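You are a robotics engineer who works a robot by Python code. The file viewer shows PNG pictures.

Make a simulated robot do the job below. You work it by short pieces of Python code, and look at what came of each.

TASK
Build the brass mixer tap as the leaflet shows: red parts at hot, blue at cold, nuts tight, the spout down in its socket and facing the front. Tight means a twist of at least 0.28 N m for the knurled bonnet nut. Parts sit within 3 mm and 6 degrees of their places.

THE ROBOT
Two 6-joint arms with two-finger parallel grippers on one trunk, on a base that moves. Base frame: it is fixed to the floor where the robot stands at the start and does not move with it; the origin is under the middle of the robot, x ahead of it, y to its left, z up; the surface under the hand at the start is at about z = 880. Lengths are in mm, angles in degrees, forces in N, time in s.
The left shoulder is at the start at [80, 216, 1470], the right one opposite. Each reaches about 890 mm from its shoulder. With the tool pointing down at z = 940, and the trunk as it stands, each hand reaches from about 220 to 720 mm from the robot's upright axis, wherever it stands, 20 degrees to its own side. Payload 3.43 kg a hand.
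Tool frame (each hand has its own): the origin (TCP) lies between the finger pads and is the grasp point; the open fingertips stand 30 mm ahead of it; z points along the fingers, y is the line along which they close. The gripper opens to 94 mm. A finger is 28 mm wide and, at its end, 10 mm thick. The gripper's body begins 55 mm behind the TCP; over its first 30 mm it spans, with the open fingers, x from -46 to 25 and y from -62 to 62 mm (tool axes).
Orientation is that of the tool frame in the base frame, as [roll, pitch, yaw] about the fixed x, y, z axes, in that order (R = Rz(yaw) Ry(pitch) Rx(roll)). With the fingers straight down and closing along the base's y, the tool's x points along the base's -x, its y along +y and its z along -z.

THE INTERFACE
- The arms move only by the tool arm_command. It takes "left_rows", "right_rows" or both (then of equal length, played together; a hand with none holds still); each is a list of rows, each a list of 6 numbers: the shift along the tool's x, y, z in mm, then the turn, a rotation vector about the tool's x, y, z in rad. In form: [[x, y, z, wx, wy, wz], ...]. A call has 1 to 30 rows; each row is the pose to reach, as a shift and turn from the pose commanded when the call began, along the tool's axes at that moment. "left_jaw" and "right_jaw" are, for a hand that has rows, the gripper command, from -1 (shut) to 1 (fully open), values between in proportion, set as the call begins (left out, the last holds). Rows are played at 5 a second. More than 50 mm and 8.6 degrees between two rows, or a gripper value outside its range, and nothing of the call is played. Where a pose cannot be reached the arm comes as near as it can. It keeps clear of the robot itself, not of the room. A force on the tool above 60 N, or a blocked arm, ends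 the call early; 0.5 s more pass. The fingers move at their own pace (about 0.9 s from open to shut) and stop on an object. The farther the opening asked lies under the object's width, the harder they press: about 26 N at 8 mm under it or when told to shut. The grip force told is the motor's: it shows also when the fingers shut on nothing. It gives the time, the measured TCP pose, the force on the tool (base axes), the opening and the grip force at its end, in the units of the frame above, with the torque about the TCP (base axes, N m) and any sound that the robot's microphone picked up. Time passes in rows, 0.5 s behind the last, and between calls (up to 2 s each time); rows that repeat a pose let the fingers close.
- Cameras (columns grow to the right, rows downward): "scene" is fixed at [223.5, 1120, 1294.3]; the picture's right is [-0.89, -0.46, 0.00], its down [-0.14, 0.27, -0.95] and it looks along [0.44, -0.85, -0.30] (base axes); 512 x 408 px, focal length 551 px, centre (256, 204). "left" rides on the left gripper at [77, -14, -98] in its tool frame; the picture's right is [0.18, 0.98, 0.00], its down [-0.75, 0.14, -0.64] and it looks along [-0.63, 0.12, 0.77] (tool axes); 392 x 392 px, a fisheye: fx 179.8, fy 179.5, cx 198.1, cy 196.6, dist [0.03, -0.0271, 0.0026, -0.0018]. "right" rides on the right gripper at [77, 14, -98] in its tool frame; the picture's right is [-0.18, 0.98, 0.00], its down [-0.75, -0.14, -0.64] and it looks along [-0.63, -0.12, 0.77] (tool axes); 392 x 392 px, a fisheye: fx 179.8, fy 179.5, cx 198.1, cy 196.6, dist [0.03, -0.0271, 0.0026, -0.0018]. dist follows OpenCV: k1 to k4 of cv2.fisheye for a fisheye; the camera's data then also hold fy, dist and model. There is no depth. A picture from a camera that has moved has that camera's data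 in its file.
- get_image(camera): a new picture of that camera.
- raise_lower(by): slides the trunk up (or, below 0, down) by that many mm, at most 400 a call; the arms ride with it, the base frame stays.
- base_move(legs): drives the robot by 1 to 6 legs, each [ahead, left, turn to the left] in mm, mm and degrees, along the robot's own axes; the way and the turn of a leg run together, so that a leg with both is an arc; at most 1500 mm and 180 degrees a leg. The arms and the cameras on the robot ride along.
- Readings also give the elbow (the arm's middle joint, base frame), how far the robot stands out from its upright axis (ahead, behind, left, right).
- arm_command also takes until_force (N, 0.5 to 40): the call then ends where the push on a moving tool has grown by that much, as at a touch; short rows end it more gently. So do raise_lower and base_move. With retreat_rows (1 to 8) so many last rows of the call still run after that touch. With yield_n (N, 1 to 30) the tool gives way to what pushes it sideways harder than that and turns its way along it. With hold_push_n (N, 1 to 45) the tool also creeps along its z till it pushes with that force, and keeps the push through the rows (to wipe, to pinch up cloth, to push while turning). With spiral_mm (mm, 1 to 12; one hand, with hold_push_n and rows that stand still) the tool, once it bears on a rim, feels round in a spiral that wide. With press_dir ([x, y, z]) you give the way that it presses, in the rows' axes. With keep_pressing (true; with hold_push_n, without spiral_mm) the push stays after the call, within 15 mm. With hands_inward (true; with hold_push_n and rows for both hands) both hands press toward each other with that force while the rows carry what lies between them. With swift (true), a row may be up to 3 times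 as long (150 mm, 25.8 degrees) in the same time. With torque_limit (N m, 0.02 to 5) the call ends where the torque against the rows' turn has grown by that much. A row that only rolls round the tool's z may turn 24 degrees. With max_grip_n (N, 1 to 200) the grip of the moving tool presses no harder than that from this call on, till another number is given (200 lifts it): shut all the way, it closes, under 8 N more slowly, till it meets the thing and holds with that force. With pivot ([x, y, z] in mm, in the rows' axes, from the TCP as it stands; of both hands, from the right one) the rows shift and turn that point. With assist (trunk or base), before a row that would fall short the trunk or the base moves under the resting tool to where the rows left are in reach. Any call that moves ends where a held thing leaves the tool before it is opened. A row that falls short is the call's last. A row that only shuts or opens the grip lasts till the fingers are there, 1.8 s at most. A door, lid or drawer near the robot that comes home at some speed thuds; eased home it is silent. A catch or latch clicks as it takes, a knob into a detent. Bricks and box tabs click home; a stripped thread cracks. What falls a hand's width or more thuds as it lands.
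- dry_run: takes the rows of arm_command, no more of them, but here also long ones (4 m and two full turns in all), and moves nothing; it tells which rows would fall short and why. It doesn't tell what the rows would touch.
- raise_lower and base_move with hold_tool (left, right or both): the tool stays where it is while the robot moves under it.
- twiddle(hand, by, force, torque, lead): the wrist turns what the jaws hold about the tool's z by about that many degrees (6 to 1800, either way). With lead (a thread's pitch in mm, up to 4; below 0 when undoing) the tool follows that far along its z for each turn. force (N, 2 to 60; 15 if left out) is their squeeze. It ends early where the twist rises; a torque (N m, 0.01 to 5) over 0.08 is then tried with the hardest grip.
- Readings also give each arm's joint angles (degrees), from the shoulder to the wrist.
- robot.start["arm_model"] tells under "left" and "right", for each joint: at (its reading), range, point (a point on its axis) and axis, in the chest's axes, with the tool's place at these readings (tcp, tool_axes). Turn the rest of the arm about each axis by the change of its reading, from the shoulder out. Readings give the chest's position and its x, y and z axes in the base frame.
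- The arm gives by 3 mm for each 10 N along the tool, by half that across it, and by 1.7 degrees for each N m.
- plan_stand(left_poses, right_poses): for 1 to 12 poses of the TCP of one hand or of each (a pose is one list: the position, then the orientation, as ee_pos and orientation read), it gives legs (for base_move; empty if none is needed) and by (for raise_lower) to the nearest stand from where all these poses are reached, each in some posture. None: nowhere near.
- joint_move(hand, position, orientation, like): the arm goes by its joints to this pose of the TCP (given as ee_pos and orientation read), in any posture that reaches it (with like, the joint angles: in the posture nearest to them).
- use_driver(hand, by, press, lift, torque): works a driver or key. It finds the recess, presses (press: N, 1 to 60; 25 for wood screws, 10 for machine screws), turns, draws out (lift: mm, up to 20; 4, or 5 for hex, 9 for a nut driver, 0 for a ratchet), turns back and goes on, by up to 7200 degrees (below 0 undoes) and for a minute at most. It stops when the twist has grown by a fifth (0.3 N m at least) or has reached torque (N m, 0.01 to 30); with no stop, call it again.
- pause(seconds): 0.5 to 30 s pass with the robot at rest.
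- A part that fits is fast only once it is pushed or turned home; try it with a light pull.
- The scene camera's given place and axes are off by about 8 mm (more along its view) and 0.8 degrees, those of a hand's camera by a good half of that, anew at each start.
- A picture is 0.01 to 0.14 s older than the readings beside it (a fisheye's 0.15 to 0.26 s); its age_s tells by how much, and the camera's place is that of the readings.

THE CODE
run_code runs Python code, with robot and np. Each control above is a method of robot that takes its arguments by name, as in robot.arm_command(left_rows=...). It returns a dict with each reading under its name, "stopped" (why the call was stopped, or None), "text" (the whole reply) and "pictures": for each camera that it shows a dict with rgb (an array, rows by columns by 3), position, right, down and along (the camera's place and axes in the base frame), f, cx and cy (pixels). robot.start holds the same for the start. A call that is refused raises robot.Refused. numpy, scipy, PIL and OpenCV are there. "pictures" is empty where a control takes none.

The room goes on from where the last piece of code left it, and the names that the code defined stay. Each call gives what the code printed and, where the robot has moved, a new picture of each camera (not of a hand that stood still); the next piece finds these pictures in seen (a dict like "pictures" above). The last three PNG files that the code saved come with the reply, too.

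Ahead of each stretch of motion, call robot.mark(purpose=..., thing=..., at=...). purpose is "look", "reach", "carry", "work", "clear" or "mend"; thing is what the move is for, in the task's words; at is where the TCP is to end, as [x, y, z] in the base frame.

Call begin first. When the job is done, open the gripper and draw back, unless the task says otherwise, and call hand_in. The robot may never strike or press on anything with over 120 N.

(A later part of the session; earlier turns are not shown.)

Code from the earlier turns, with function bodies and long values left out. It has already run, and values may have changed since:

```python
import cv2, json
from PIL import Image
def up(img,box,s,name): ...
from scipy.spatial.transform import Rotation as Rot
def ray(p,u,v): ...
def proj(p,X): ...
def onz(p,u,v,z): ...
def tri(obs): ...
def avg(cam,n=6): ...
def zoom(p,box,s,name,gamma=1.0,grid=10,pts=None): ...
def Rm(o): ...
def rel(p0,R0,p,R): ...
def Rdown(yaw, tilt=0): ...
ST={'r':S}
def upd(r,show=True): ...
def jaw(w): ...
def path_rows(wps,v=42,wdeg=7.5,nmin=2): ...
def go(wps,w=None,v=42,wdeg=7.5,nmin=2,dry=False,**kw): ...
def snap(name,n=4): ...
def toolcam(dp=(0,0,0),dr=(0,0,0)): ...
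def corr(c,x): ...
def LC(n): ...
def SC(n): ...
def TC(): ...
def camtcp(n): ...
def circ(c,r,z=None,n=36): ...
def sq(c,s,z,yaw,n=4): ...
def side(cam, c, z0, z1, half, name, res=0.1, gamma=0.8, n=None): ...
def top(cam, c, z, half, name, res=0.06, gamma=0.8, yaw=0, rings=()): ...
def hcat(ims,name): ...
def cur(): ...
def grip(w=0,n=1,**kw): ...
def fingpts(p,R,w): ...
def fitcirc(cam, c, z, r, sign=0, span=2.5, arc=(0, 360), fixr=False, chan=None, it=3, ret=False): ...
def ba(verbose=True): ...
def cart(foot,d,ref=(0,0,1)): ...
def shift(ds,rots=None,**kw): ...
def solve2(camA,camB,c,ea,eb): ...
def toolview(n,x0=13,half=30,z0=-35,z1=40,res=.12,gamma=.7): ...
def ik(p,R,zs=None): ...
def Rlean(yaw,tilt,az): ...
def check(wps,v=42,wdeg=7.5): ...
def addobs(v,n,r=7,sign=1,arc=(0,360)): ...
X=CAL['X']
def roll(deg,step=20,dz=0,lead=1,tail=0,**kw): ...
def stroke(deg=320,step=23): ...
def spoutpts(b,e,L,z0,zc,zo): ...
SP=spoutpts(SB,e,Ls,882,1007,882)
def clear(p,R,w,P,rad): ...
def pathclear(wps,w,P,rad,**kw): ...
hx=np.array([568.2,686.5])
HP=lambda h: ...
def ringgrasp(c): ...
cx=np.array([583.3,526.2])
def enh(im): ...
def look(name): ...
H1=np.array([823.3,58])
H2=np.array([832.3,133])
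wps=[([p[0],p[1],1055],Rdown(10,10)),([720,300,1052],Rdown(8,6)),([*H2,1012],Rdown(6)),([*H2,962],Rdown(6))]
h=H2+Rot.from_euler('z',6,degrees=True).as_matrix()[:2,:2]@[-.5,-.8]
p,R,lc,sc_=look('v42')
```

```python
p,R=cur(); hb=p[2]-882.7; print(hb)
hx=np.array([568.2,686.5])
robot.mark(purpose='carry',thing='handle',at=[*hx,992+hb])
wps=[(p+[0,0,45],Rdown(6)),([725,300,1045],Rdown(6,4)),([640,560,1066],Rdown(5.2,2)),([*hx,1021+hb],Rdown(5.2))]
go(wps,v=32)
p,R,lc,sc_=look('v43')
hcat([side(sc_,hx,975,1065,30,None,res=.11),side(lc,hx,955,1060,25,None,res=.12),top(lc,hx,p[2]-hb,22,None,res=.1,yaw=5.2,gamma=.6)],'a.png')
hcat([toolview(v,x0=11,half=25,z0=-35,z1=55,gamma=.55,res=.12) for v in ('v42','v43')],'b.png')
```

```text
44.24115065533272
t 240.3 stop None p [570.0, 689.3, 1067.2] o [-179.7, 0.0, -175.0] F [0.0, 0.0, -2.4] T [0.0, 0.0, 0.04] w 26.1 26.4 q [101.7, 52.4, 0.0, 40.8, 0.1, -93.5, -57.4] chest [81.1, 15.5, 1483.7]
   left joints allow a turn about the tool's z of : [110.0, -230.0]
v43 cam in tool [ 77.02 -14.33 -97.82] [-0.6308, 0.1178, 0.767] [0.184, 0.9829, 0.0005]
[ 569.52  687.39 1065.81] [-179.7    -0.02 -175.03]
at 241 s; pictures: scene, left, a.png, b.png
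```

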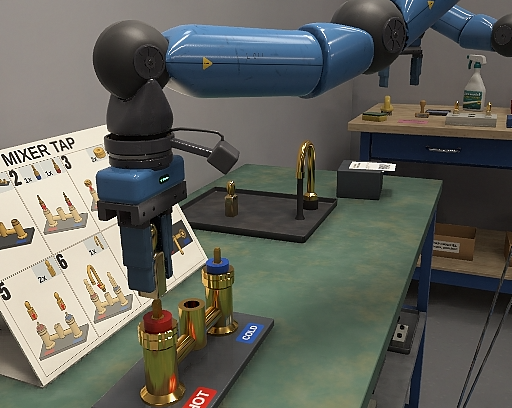

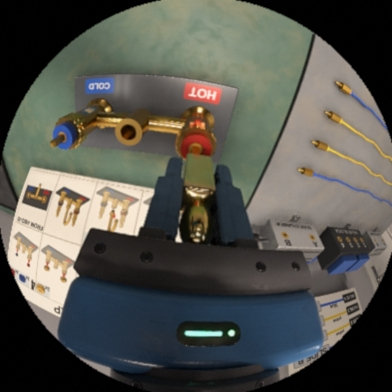

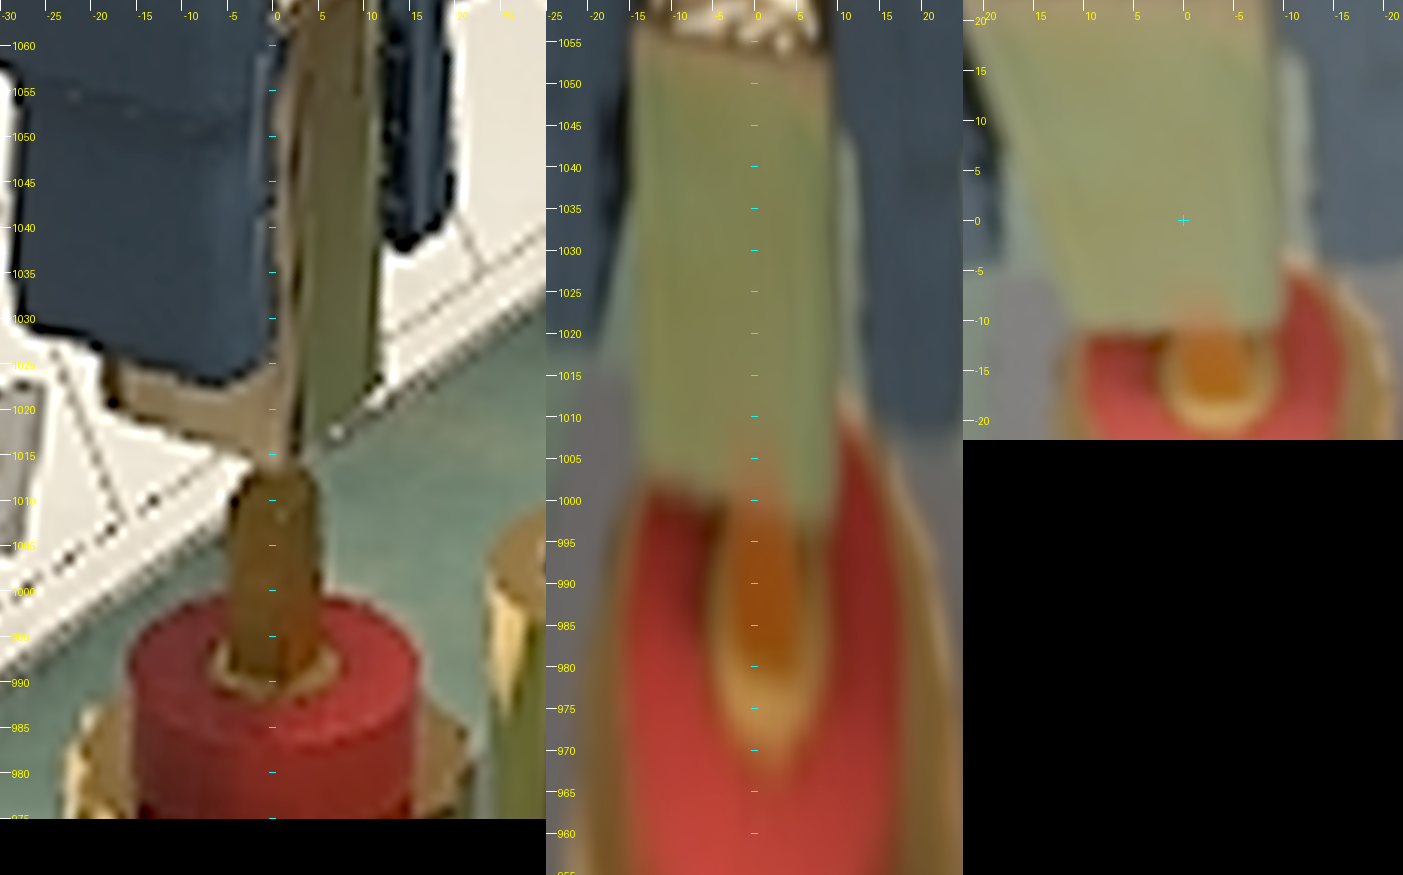

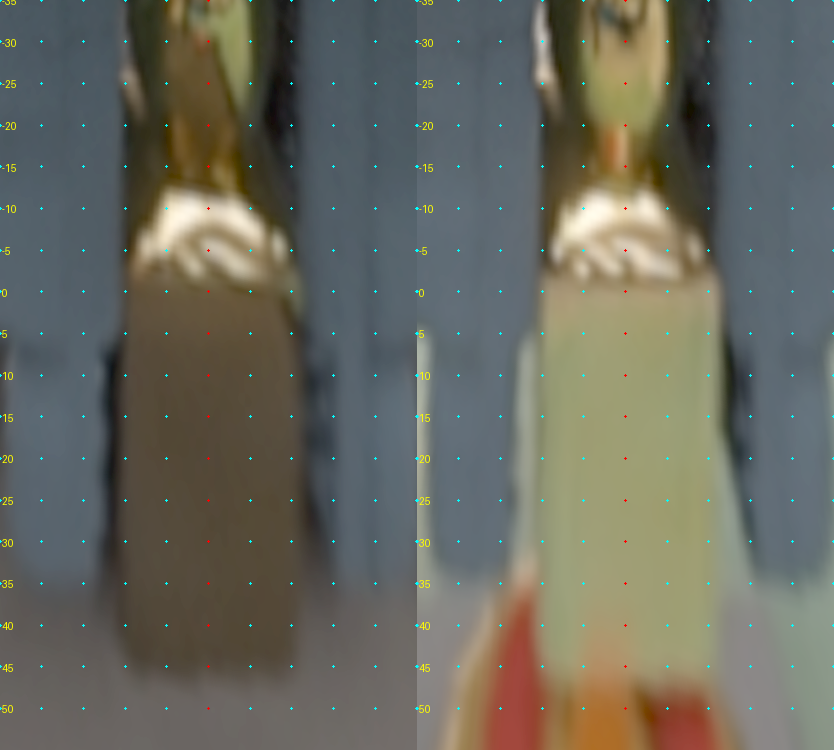

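```python
dxy=solve2(sc_,lc,hx,3.5,3.1); print(dxy)
shift([[*dxy,-z] for z in (1,4,6,8,10,12,15,18,21,24,27,30,33,35)],until_force=6)
p,R,lc,sc_=look('v44'); print(p[2]-hb)
hcat([side(sc_,hx,965,1055,30,None,res=.11),side(lc,hx,955,1060,25,None,res=.12),toolview('v44',x0=11,half=25,z0=-35,z1=55,gamma=.55,res=.12)],'a.png')
```

```text
[-1.64 -3.58]
t 244.0 stop stopped in row 14 (left hand): the force on the tool changed by as much as was asked; the commanded pose now lies on the row's line, as far along as the tool got p [566.6, 685.6, 1038.4] o [-179.8, 0.0, -175.0] F [-2.0, 2.7, -1.8] T [0.09, 0.05, 0.03] w 26.1 26.0 q [101.7, 52.0, 0.0, 36.5, 0.0, -88.7, -57.4] chest [80.5, 16.5, 1484.2]
   left joints allow a turn about the tool's z of : [110.0, -230.0]
   stopped in row 14 (left hand) : the force on the tool changed by as much as was asked; the commanded pose now lies on the row's line, as far along as the tool got
v44 cam in tool [ 76.82 -14.33 -97.81] [-0.6299, 0.1184, 0.7675] [0.1844, 0.9828, -0.0003]
[ 567.61  683.99 1037.36] [-179.86   -0.23 -174.99]
993.1138562706986
at 245 s; pictures: scene, left, a.png
```

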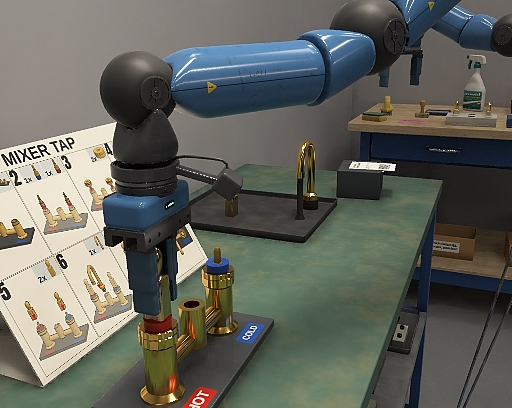

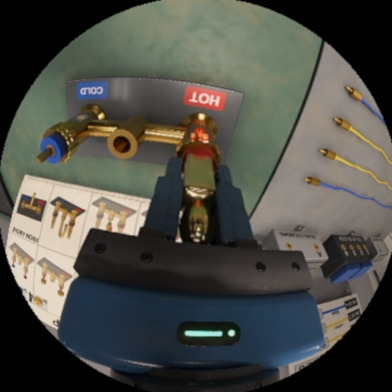

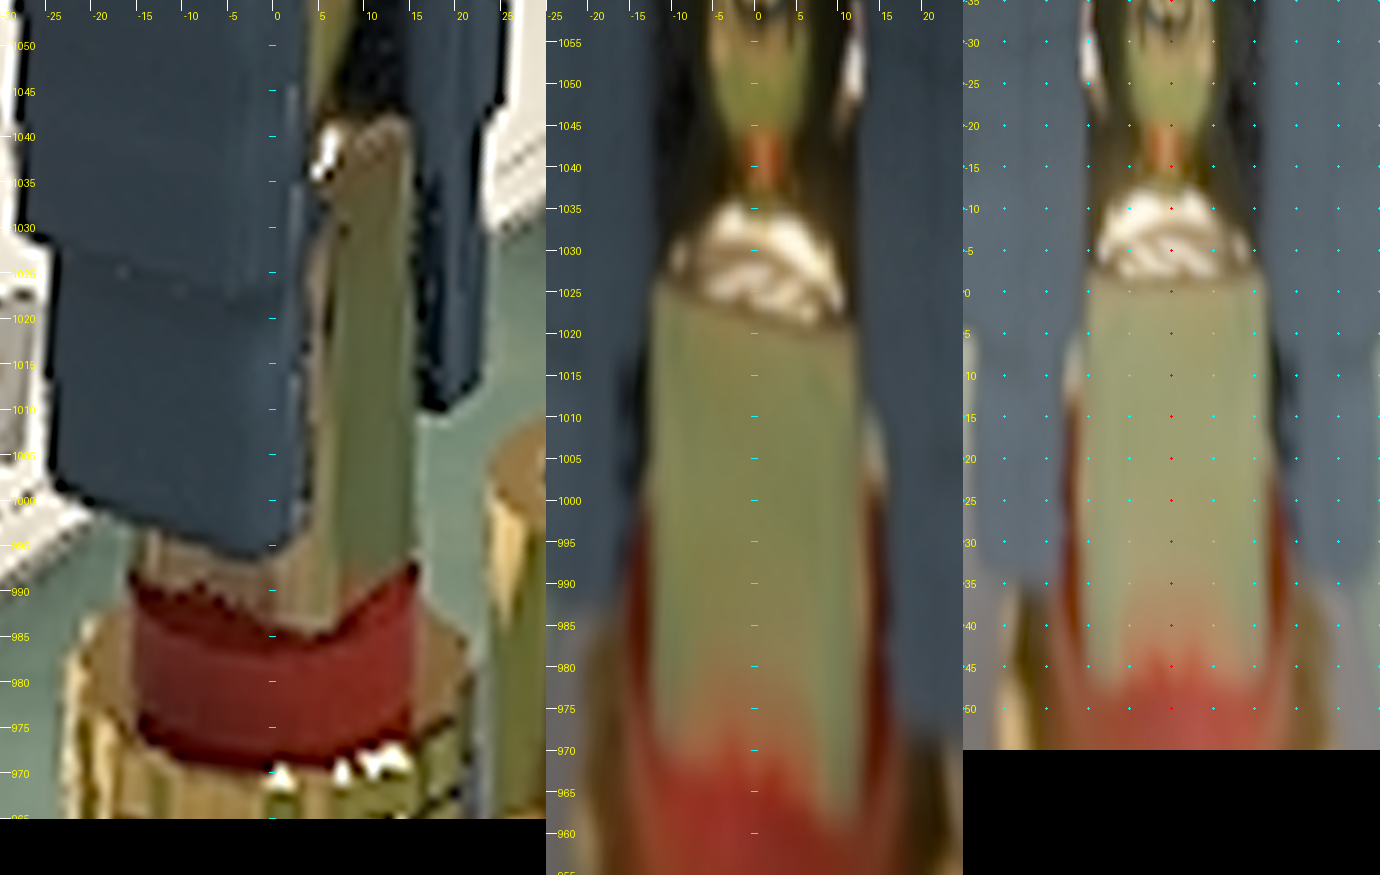

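```python
robot.mark(purpose='work',thing='handle',at=[*hx,991.5+hb])
r=shift([[0,0,0]]*8,hold_push_n=20)
p,R,lc,sc_=look('v45'); print(p[2]-hb, ST['r']['left_ft_force'])
hcat([side(SC(v),hx,965,1015,25,None,res=.08) for v in ('v44','v45')],'a.png')
hcat([toolview(v,x0=11,half=25,z0=-35,z1=55,gamma=.55,res=.12) for v in ('v44','v45')],'b.png')
```

```text
t 246.3 stop None p [566.5, 685.3, 1038.2] o [179.8, 0.2, -174.9] F [-2.9, -2.5, 17.6] T [-0.07, 0.03, -0.01] w 26.1 25.7 q [101.7, 52.9, 0.0, 34.0, 0.1, -86.9, -57.4] chest [76.8, 12.0, 1484.1]
   left_mean force : [-3.05, -1.06, 14.18]
   right_mean force : [0.03, 0.01, -0.13]
   left joints allow a turn about the tool's z of : [110.0, -230.0]
v45 cam in tool [ 76.81 -13.95 -97.96] [-0.6311, 0.1168, 0.7669] [0.1835, 0.983, 0.0013]
[ 567.45  685.58 1038.03] [ 179.89    0.22 -175.  ]
993.788400698459 [-3.5, -2.1, 18.7]
at 247 s; pictures: scene, right, a.png, b.png
```

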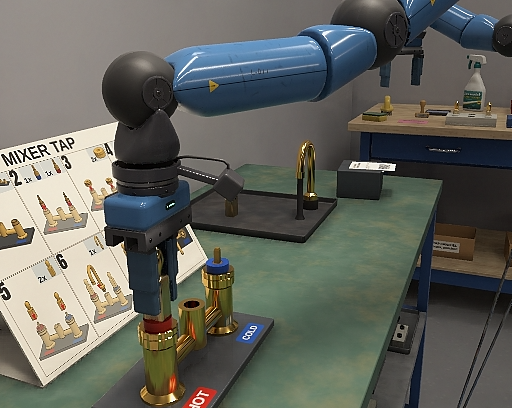

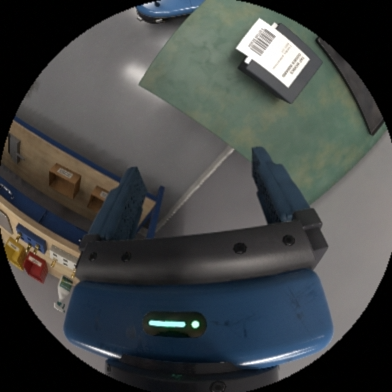

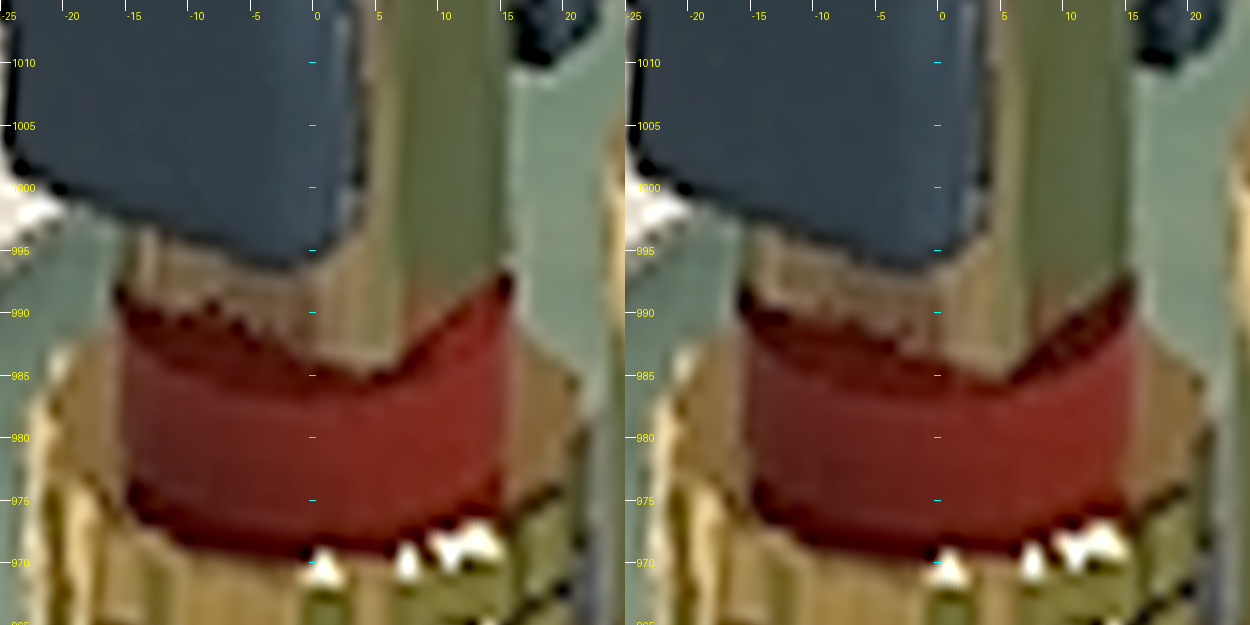

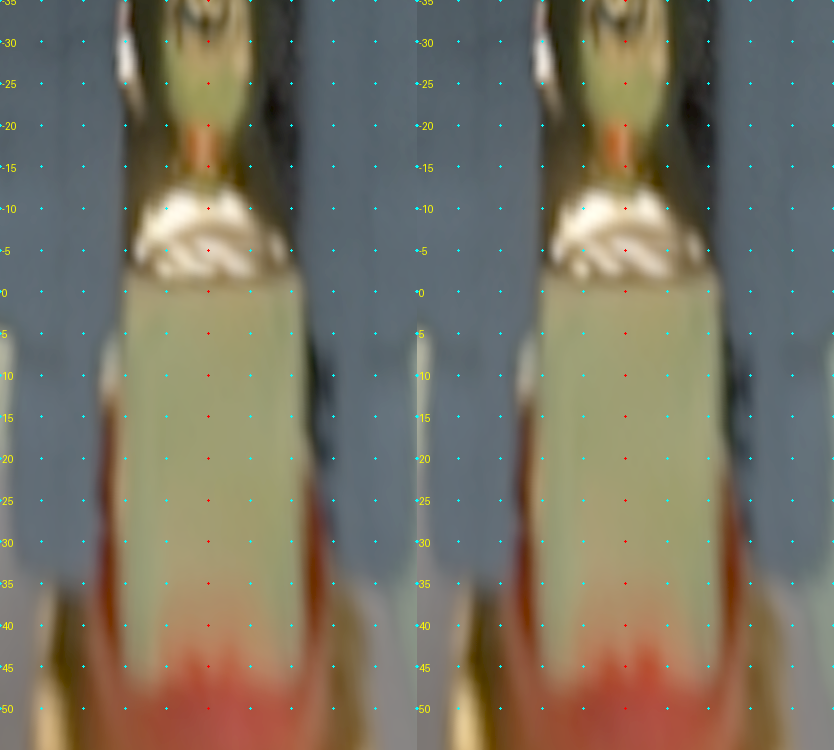

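```python
r=shift([[0,0,z] for z in (4,8,11,13,15,15)],until_force=26)
p,R,lc,sc_=look('v46'); print(p[2]-hb, ST['r']['left_ft_force'],ST['r']['left_mean force'])
hcat([side(SC(v),hx,965,1015,25,None,res=.08) for v in ('v45','v46')],'a.png')
```

```text
t 248.2 stop None p [566.7, 685.8, 1040.6] o [-179.7, -0.4, -174.9] F [-3.9, 1.0, -3.6] T [0.03, 0.08, -0.03] w 26.1 26.0 q [101.6, 52.0, 0.0, 36.9, -0.1, -89.2, -57.3] chest [81.1, 17.0, 1483.2]
   left joints allow a turn about the tool's z of : [110.0, -230.0]
v46 cam in tool [ 76.87 -14.12 -97.9 ] [-0.6316, 0.117, 0.7663] [0.183, 0.9832, 0.0008]
[ 567.54  685.17 1040.36] [-179.78   -0.29 -175.06]
996.1171428403323 [-4.9, 1.1, -3.8] [-3.67, 0.77, -3.56]
at 249 s; pictures: scene, right, a.png
```

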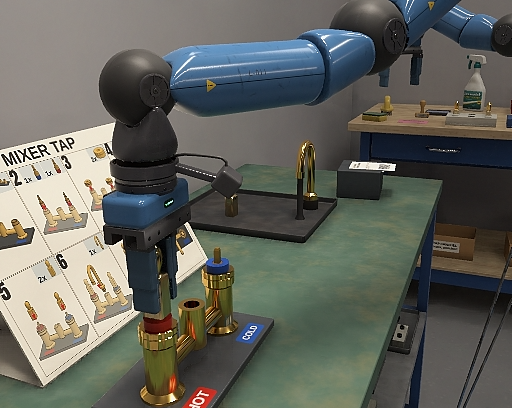

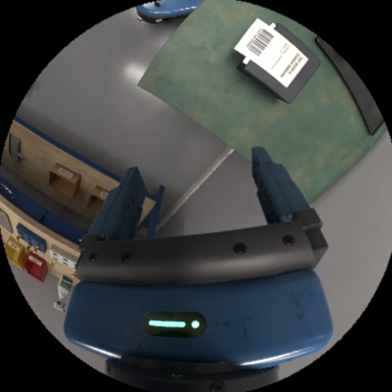

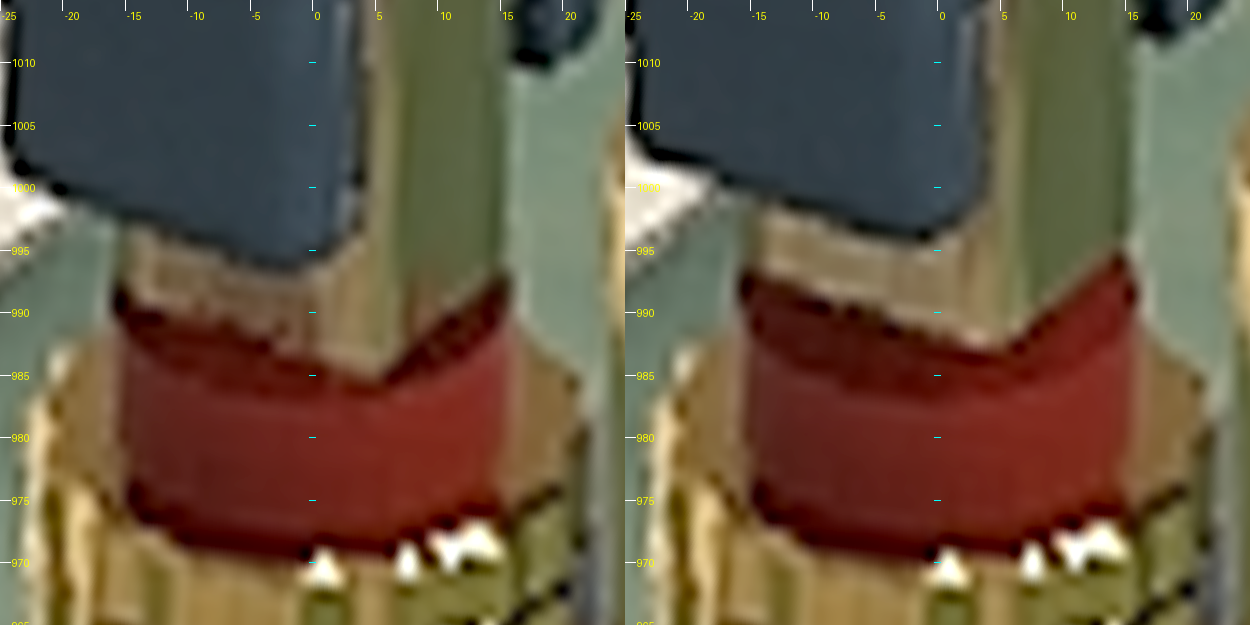

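```python
r=shift([[0,0,0]]*14,hold_push_n=38)
p,R,lc,sc_=look('v47'); print(p[2]-hb, ST['r']['left_ft_force'],ST['r']['left_mean force'])
hcat([side(SC(v),hx,965,1015,25,None,res=.08) for v in ('v45','v47')],'a.png')
hcat([toolview(v,x0=11,half=25,z0=-35,z1=55,gamma=.55,res=.12) for v in ('v45','v47')],'b.png')
```

```text
t 252.0 stop None p [569.1, 685.0, 1024.4] o [179.8, 0.1, -175.0] F [-2.9, -7.6, 36.4] T [-0.29, 0.2, 0.0] w 26.5 26.5 q [101.6, 59.8, 0.0, 16.9, 0.1, -76.8, -57.3] chest [74.7, 7.6, 1484.5]
   left_mean force : [-3.27, -4.6, 25.34]
   right_mean force : [0.05, -0.11, -0.01]
   left joints allow a turn about the tool's z of : [110.0, -230.0]
v47 cam in tool [ 76.88 -13.98 -97.78] [-0.6319, 0.118, 0.7659] [0.1843, 0.9829, 0.0006]
[ 569.82  685.26 1023.42] [ 179.78    0.27 -175.01]
979.1805454589994 [-3.0, -10.0, 36.8] [-3.14, -9.28, 36.94]
at 253 s; pictures: scene, right, left, a.png, b.png
```

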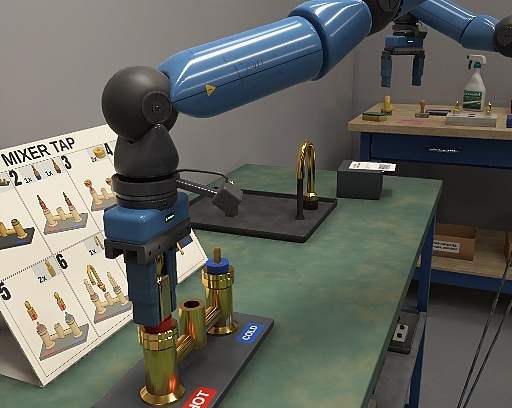

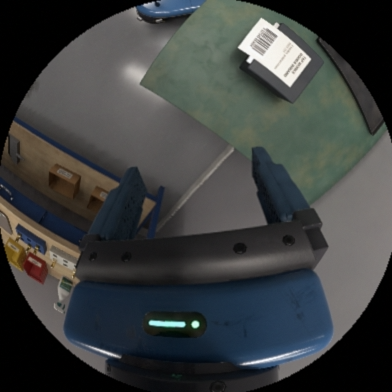

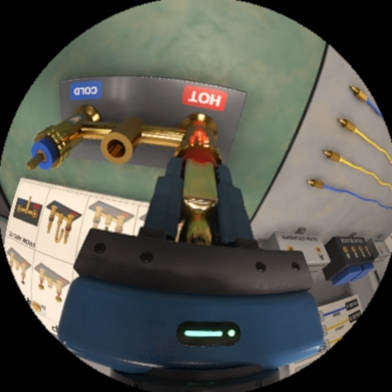

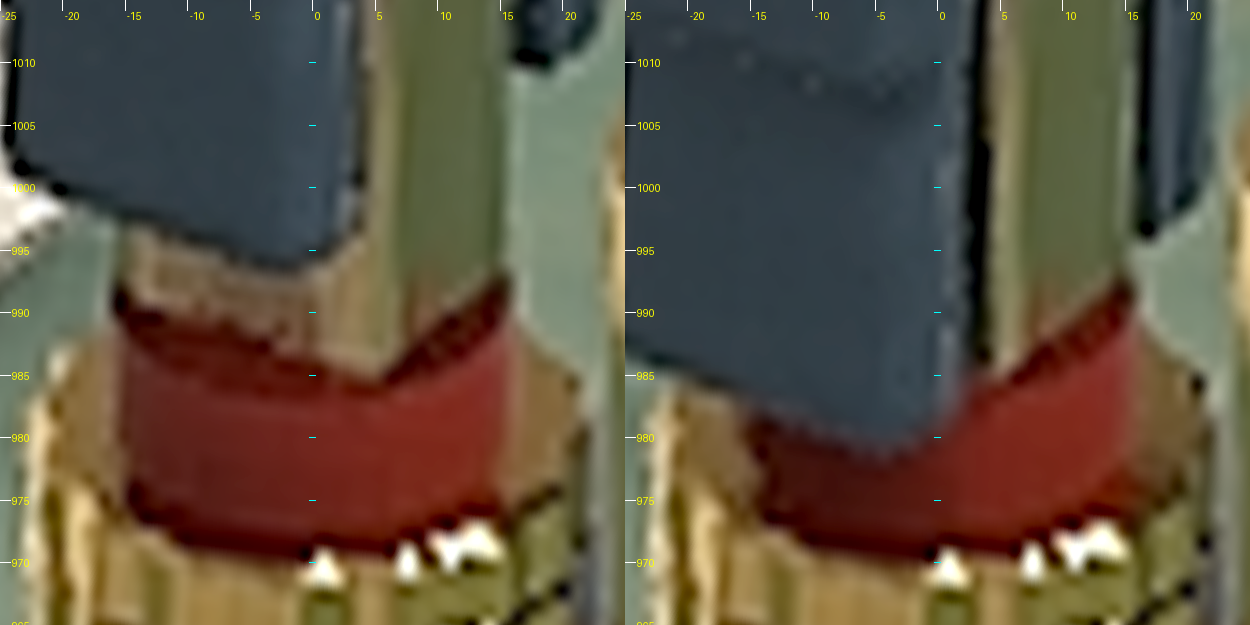

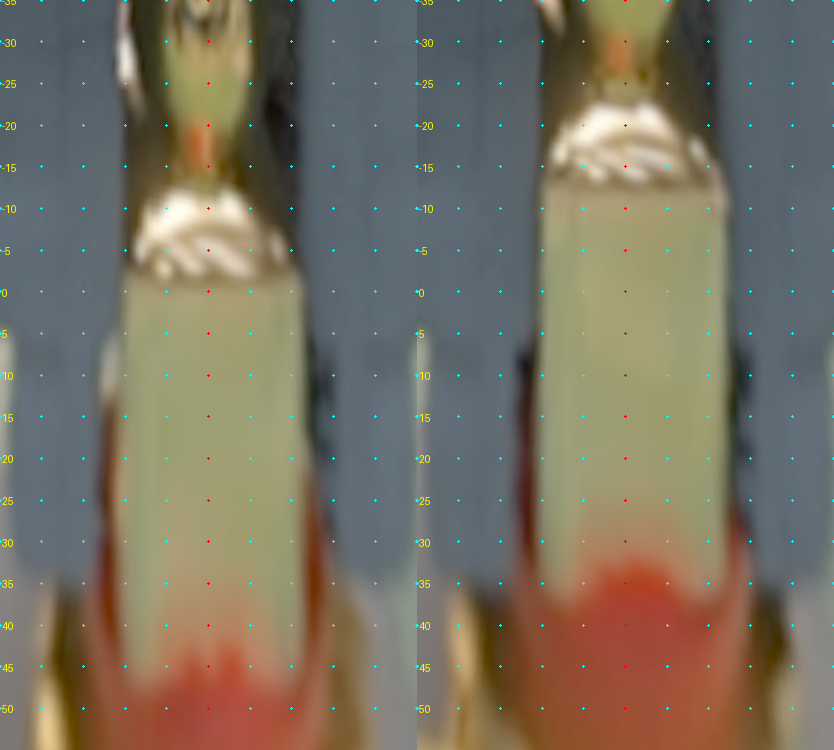

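```python
r=shift([[0,0,z] for z in (7,14,20,23,25,25)])
p,R,lc,sc_=look('v48'); print(ST['r']['left_ft_force'],ST['r']['left_mean force'])
hcat([side(SC(v),hx,965,1015,25,None,res=.08) for v in ('v47','v48')],'a.png')
```

```text
t 253.8 stop None p [569.0, 686.6, 1026.6] o [-179.7, -0.1, -175.0] F [-0.1, 1.5, -2.6] T [0.03, -0.03, 0.01] w 26.5 25.9 q [101.7, 53.0, 0.0, 32.4, 0.1, -85.6, -57.3] chest [81.1, 17.2, 1483.5]
   left joints allow a turn about the tool's z of : [110.0, -230.0]
v48 cam in tool [ 77.27 -14.44 -97.85] [-0.6307, 0.1183, 0.767] [0.1847, 0.9827, 0.0003]
[ 567.72  684.31 1025.78] [-179.72   -0.12 -174.96]
[0.0, 0.5, -1.6] [0.52, 0.98, -2.07]
at 254 s; pictures: scene, right, a.png
```

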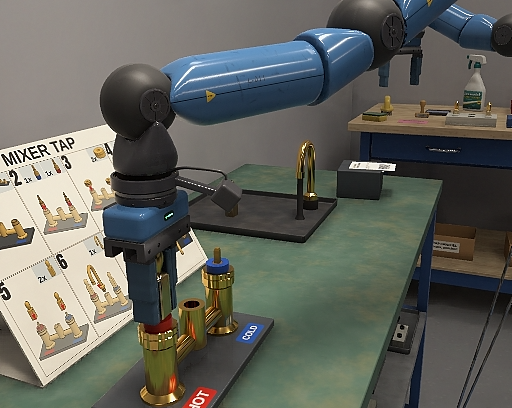

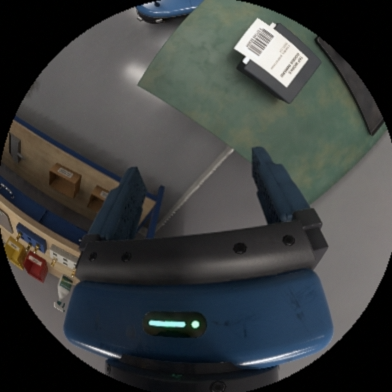

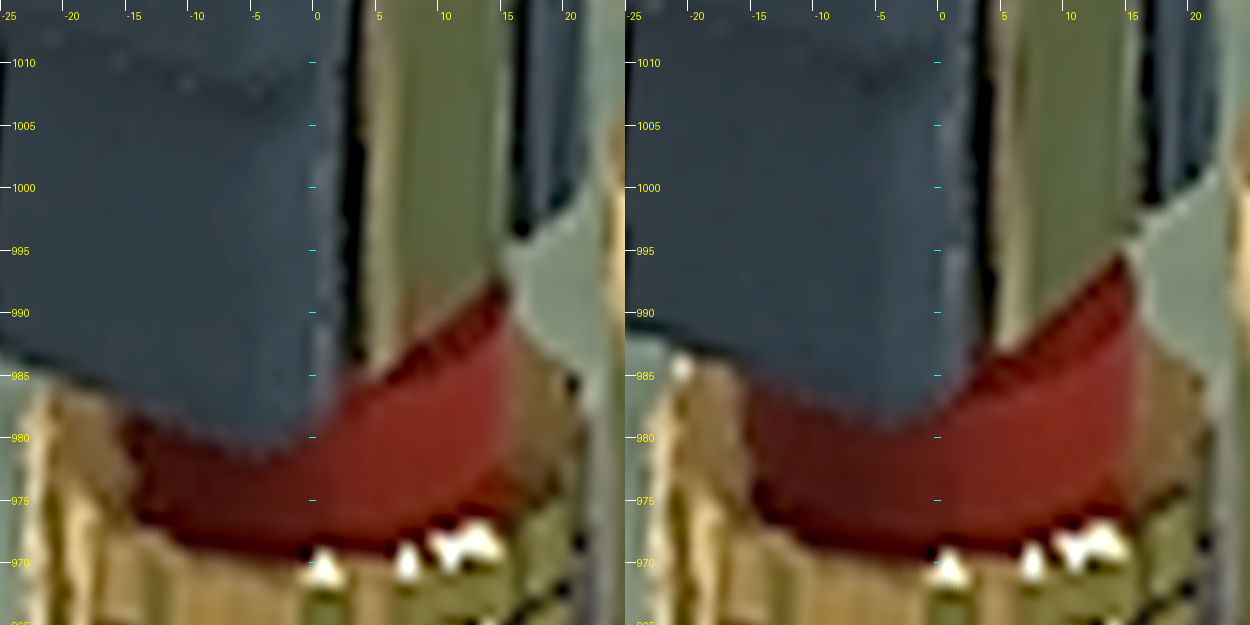

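```python
shift([[0,0,-z] for z in (2,4,6)],until_force=5)
robot.mark(purpose='clear',thing='handle',at=[*hx,1112])
grip(46)
p,R=cur()
robot.mark(purpose='reach',thing='handle',at=[*H1,920])
wps=[([p[0],p[1],1070],Rdown(5.2)),([p[0]+22,p[1]+1,1108],Rdown(5.2)),([650,560,1095],Rdown(4,6)),([735,300,1050],Rdown(2,6)),([*H1,1012],Rdown(-1)),([*H1,958],Rdown(-1))]
TH=lambda h: np.array([[*h,z] for z in np.arange(1005,1068,4)])
print(pathclear(wps,46,TH(hx),11),pathclear(wps,46,np.vstack([SP,HP(H1)]),11))
go(wps)
p,R,lc,sc_=look('v49')
hcat([top(lc,H1,926,26,None,res=.1,yaw=-1,gamma=.7),top(lc,H1,883,26,None,res=.1,yaw=-1,gamma=.6),side(sc_,hx,950,1085,28,None,res=.15)],'a.png')
```

```text
t 255.7 stop stopped in row 3 (left hand): the force on the tool changed by as much as was asked; the commanded pose now lies on the row's line, as far along as the tool got p [568.7, 684.9, 1024.7] o [-179.6, -0.1, -174.9] F [-0.2, 0.8, -1.8] T [0.05, 0.01, -0.01] w 26.5 26.1 q [101.6, 53.5, 0.0, 30.9, 0.0, -84.7, -57.3] chest [80.8, 16.7, 1483.6]
   left joints allow a turn about the tool's z of : [110.0, -230.0]
   stopped in row 3 (left hand) : the force on the tool changed by as much as was asked; the commanded pose now lies on the row's line, as far along as the tool got
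t 256.5 stop None p [568.7, 684.7, 1024.5] o [-179.7, -0.1, -175.0] F [0.1, 0.2, -0.1] T [0.01, 0.03, 0.02] w 46.5 0.1 q [101.6, 53.4, 0.0, 31.2, 0.0, -84.8, -57.3] chest [81.0, 16.8, 1483.6]
   left_mean force : [-0.18, -0.27, -0.14]
   right_mean force : [-0.02, -0.17, -0.07]
   left joints allow a turn about the tool's z of : [110.0, -230.0]
('t+', np.float64(10.6)) ('t-', np.float64(12.0))
t 261.8 stop None p [821.5, 59.1, 957.9] o [179.8, -0.1, 179.0] F [0.1, -1.0, -0.8] T [-0.02, 0.0, 0.0] w 46.5 0.0 q [31.5, 33.5, 0.0, 56.2, -0.2, -89.9, 6.9] chest [80.2, 15.7, 1482.1]
   left joints allow a turn about the tool's z of : [170.0, -160.0]
v49 cam in tool [ 76.95 -14.34 -97.75] [-0.6312, 0.1188, 0.7665] [0.1861, 0.9826, 0.001]
[821.86  57.6  956.81] [179.84  -0.02 179.2 ]
at 262 s; pictures: scene, left, a.png
```

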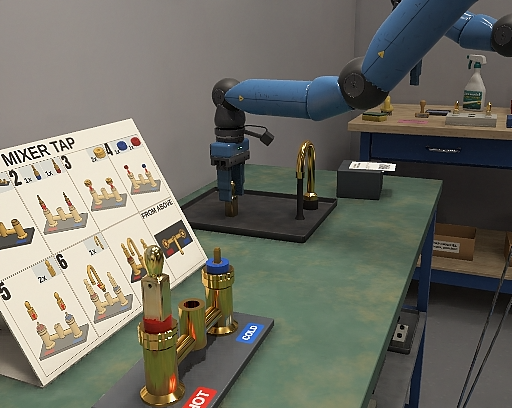

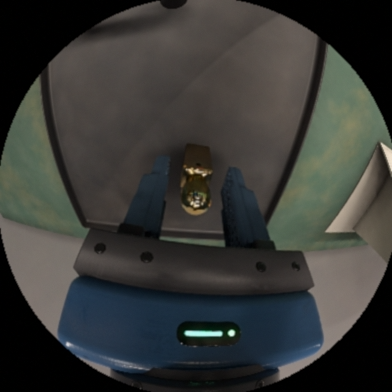

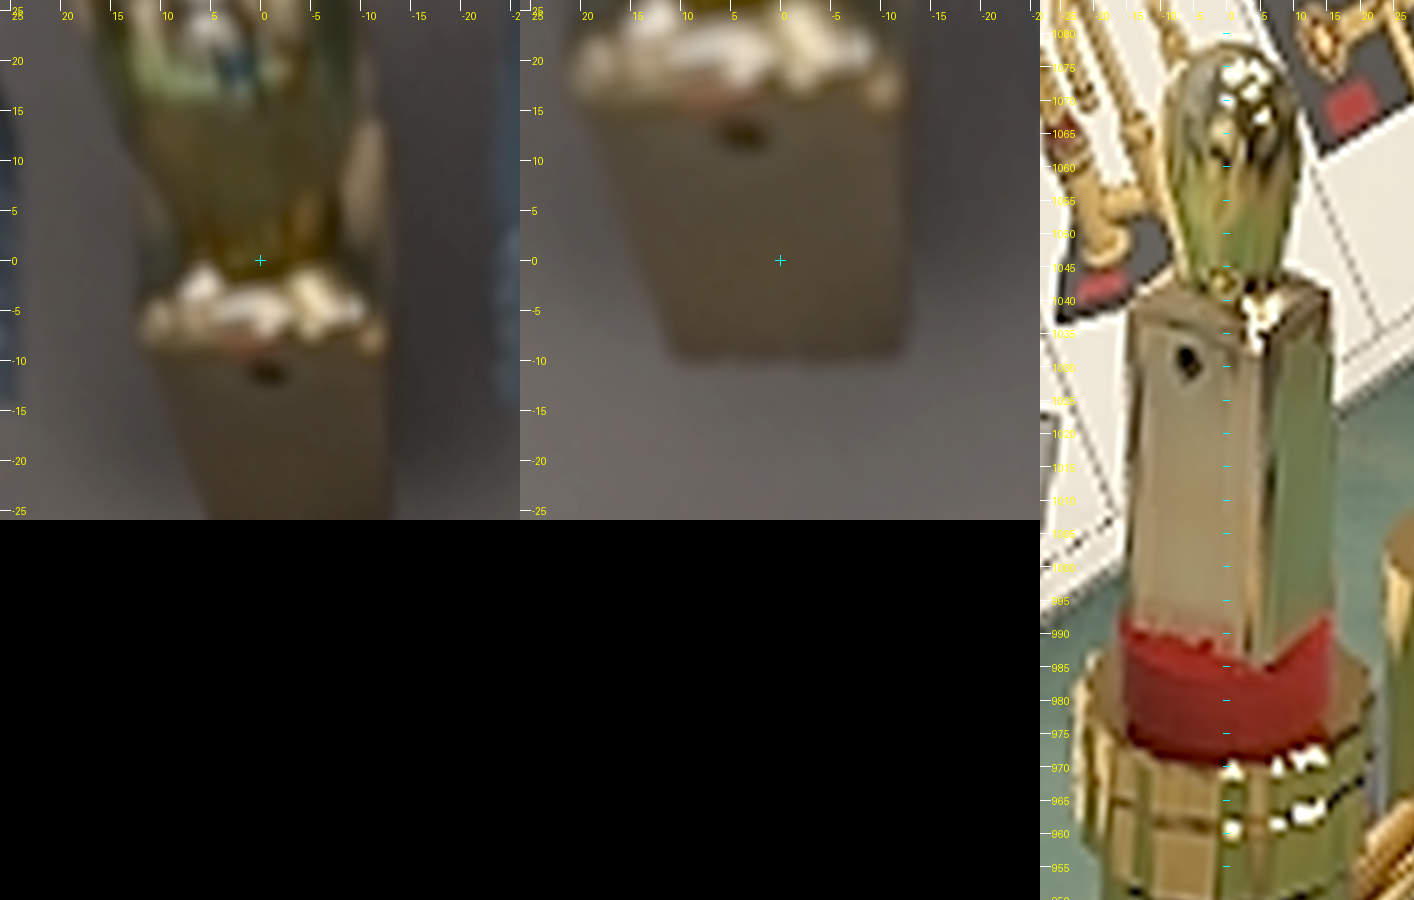

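```python
LB=X['lfb']; LT=X['lft']; S_=SC('v49')
A=onz(S_,43,386.5,LB[2]); ex=(LB-A)/np.linalg.norm(LB-A); ey=LT-LB; ey-=ex*(ey@ex); ey/=np.linalg.norm(ey); print(A,np.linalg.norm(LB-A),np.linalg.norm(LT-LB),ex,ey)
def leaf(cam,u0,u1,v0,v1,res):
    uu,vv=np.meshgrid(np.arange(u0,u1,res),np.arange(v1,v0,-res))
    m=proj(cam,A+uu[...,None]*ex+vv[...,None]*ey).astype(np.float32)
    return Image.fromarray(cv2.remap(cam['rgb'],m[...,0],m[...,1],cv2.INTER_LANCZOS4))
S0=SC('v2')
leaf(S0,0,425,0,135,.28).save('a.png')
hcat([leaf(LC('v43'),0,220,0,135,.28),leaf(LC('v10'),210,425,0,135,.28)],'b.png')
hcat([leaf(S0,60,115,85,135,.1),leaf(LC('v43'),60,115,85,135,.1),leaf(LC('v1'),60,115,85,135,.1)],'c.png')
```

```text
[714.85 732.51 882.45] 424.91457336858525 301.33405498962526 [ 0.05 -1.    0.  ] [0.5  0.03 0.87]
at 262 s; pictures: a.png, b.png, c.png
```

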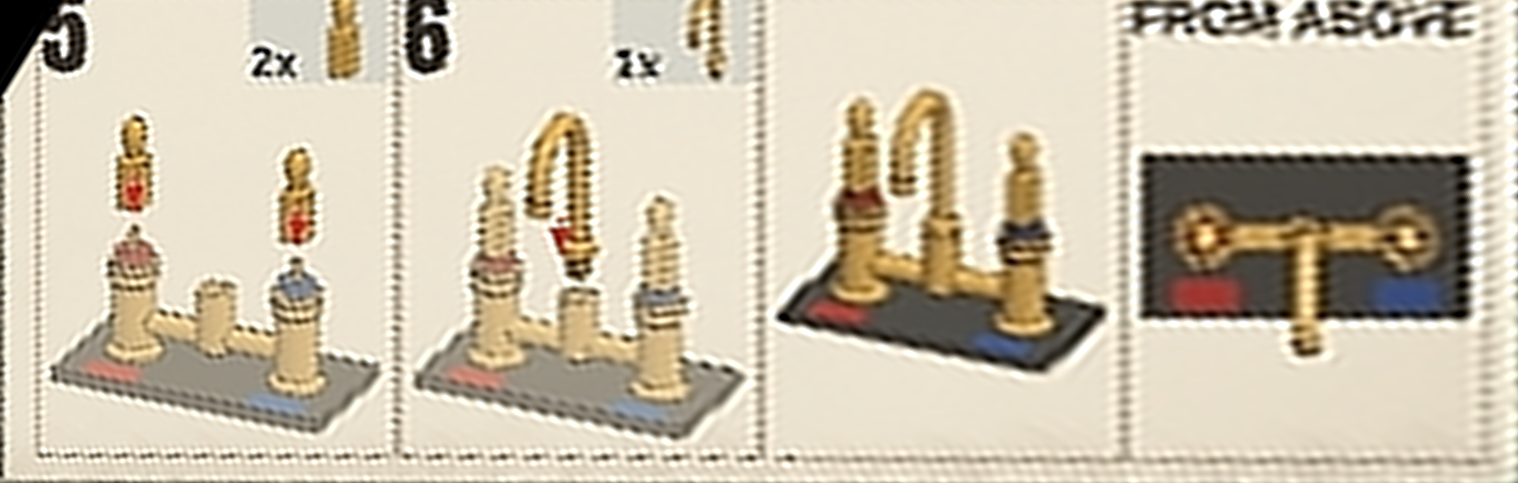

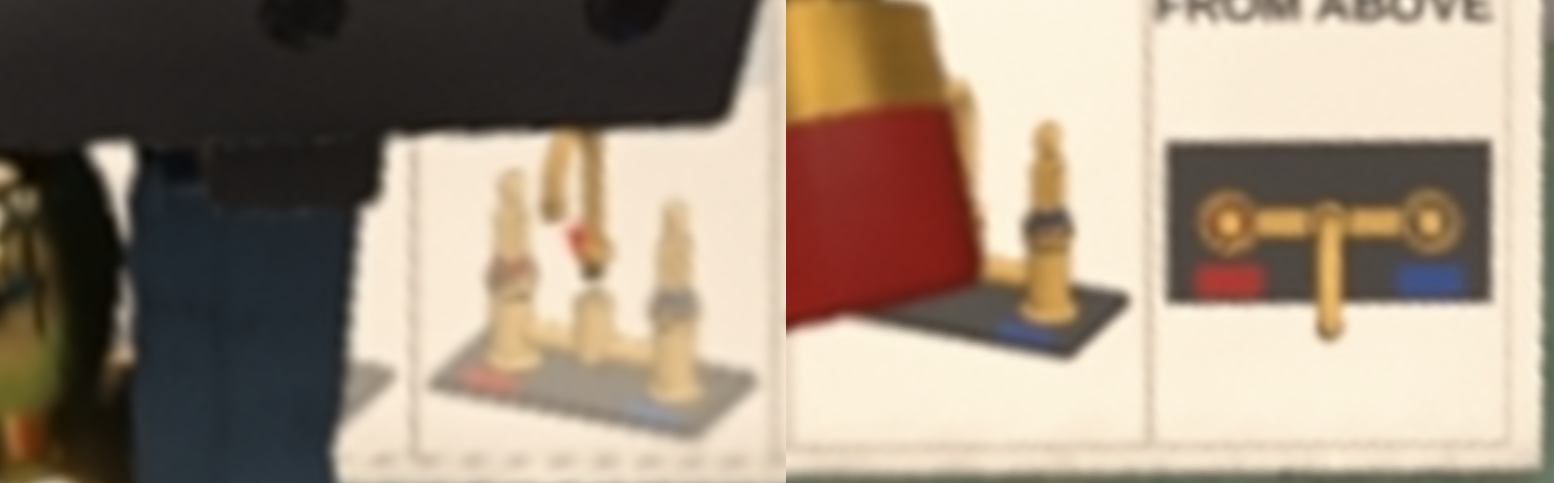

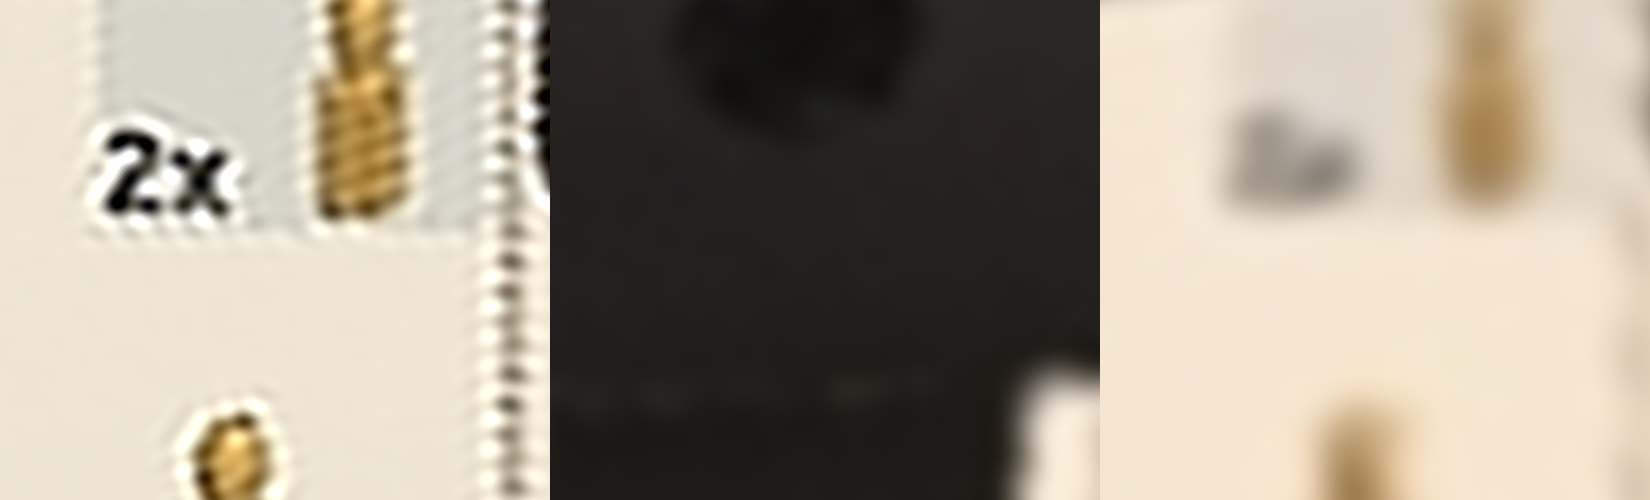

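```python
h=H1+np.array([1.2,-.7])
go([([*h,930],Rdown(88)),([*h,920],Rdown(90))],v=12,wdeg=8)
p,R,lc,sc_=look('v50')
hcat([toolview('v50',x0=12,half=35,z0=-35,z1=55,gamma=.55,res=.12),top(lc,p,883,26,None,res=.1,yaw=90,gamma=.6)],'a.png')
```

```text
t 265.3 stop None p [826.1, 57.6, 919.7] o [179.6, -0.1, -90.3] F [0.4, -0.5, -0.3] T [-0.01, -0.01, 0.02] w 46.5 0.0 q [31.6, 36.7, 0.0, 43.7, 0.2, -80.7, 97.5] chest [80.3, 15.8, 1482.1]
   left joints allow a turn about the tool's z of : [270.0, -70.0]
v50 cam in tool [ 77.2  -14.3  -98.07] [-0.6314, 0.1188, 0.7662] [0.1846, 0.9828, -0.0003]
[827.67  56.57 920.51] [179.6    0.   -90.27]
at 266 s; pictures: scene, left, a.png
```

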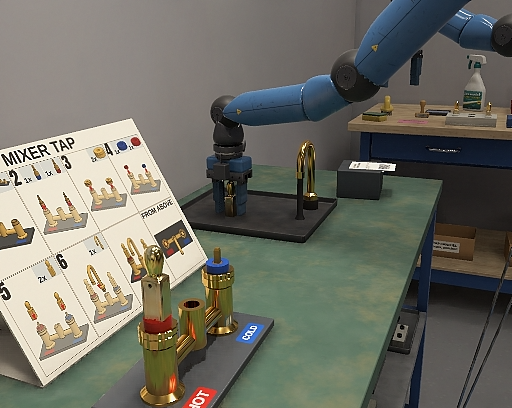

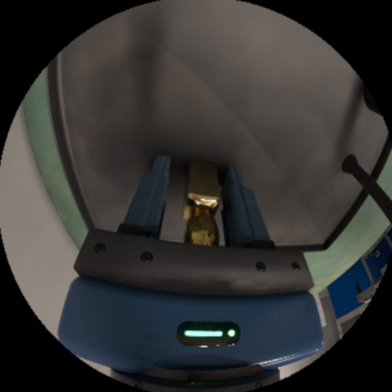

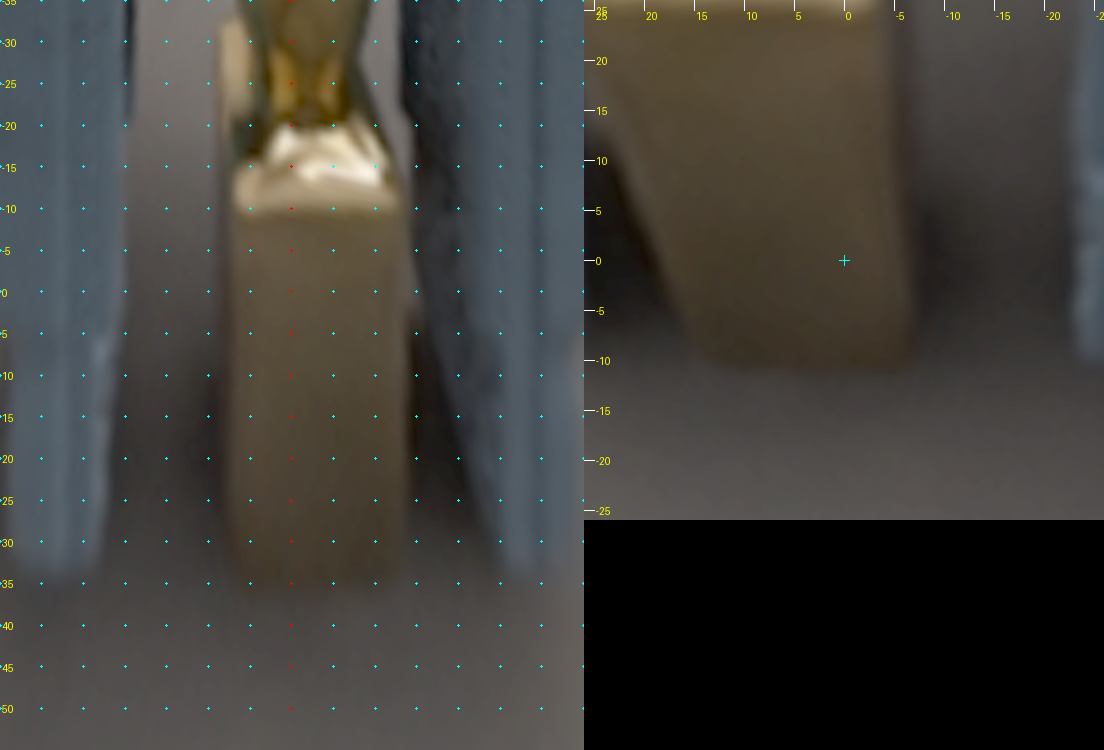

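```python
upd(robot.arm_command(left_rows=[[-.7,3.2,0,0,0,0]]*2,left_jaw=-1))
assert 22<ST['r']['left_grip_width']<29
p,R=cur(); hb=p[2]-882.7; print(hb)
cx=np.array([583.5,526.0])
robot.mark(purpose='carry',thing='handle',at=[*cx,992+hb])
wps=[(p+[0,0,45],Rdown(88)),([715,300,1045],Rlean(45,5,22)),([*cx,1021+hb],Rdown(7))]
print(pathclear(wps,27,SP,11,v=34))
go(wps,v=34)
p,R,lc,sc_=look('v51')
hcat([side(sc_,cx,975,1065,30,None,res=.11),side(lc,cx,955,1060,25,None,res=.12),toolview('v51',x0=12,half=25,z0=-35,z1=55,gamma=.55,res=.12)],'a.png')
```

```text
t 266.8 stop None p [822.8, 58.8, 920.9] o [179.7, -0.2, -90.3] F [-1.0, -0.4, 0.9] T [0.02, 0.0, -0.05] w 26.5 26.8 q [31.6, 35.8, 0.0, 45.4, 0.2, -81.5, 97.4] chest [79.9, 15.8, 1482.1]
   left joints allow a turn about the tool's z of : [270.0, -70.0]
37.74314937121471
('body', np.float64(80.6))
t 271.5 stop None p [582.3, 524.9, 1058.0] o [-179.7, 0.4, -172.7] F [0.9, 0.6, -2.3] T [-0.01, -0.01, -0.04] w 26.5 26.0 q [91.8, 25.5, 0.0, 87.8, 0.6, -113.2, -45.0] chest [80.4, 16.2, 1482.1]
   left joints allow a turn about the tool's z of : [120.0, -210.0]
v51 cam in tool [ 77.06 -14.   -97.93] [-0.632, 0.118, 0.7659] [0.1848, 0.9829, 0.0008]
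[ 582.48  525.4  1057.59] [-179.68    0.49 -172.66]
at 272 s; pictures: scene, left, a.png
```

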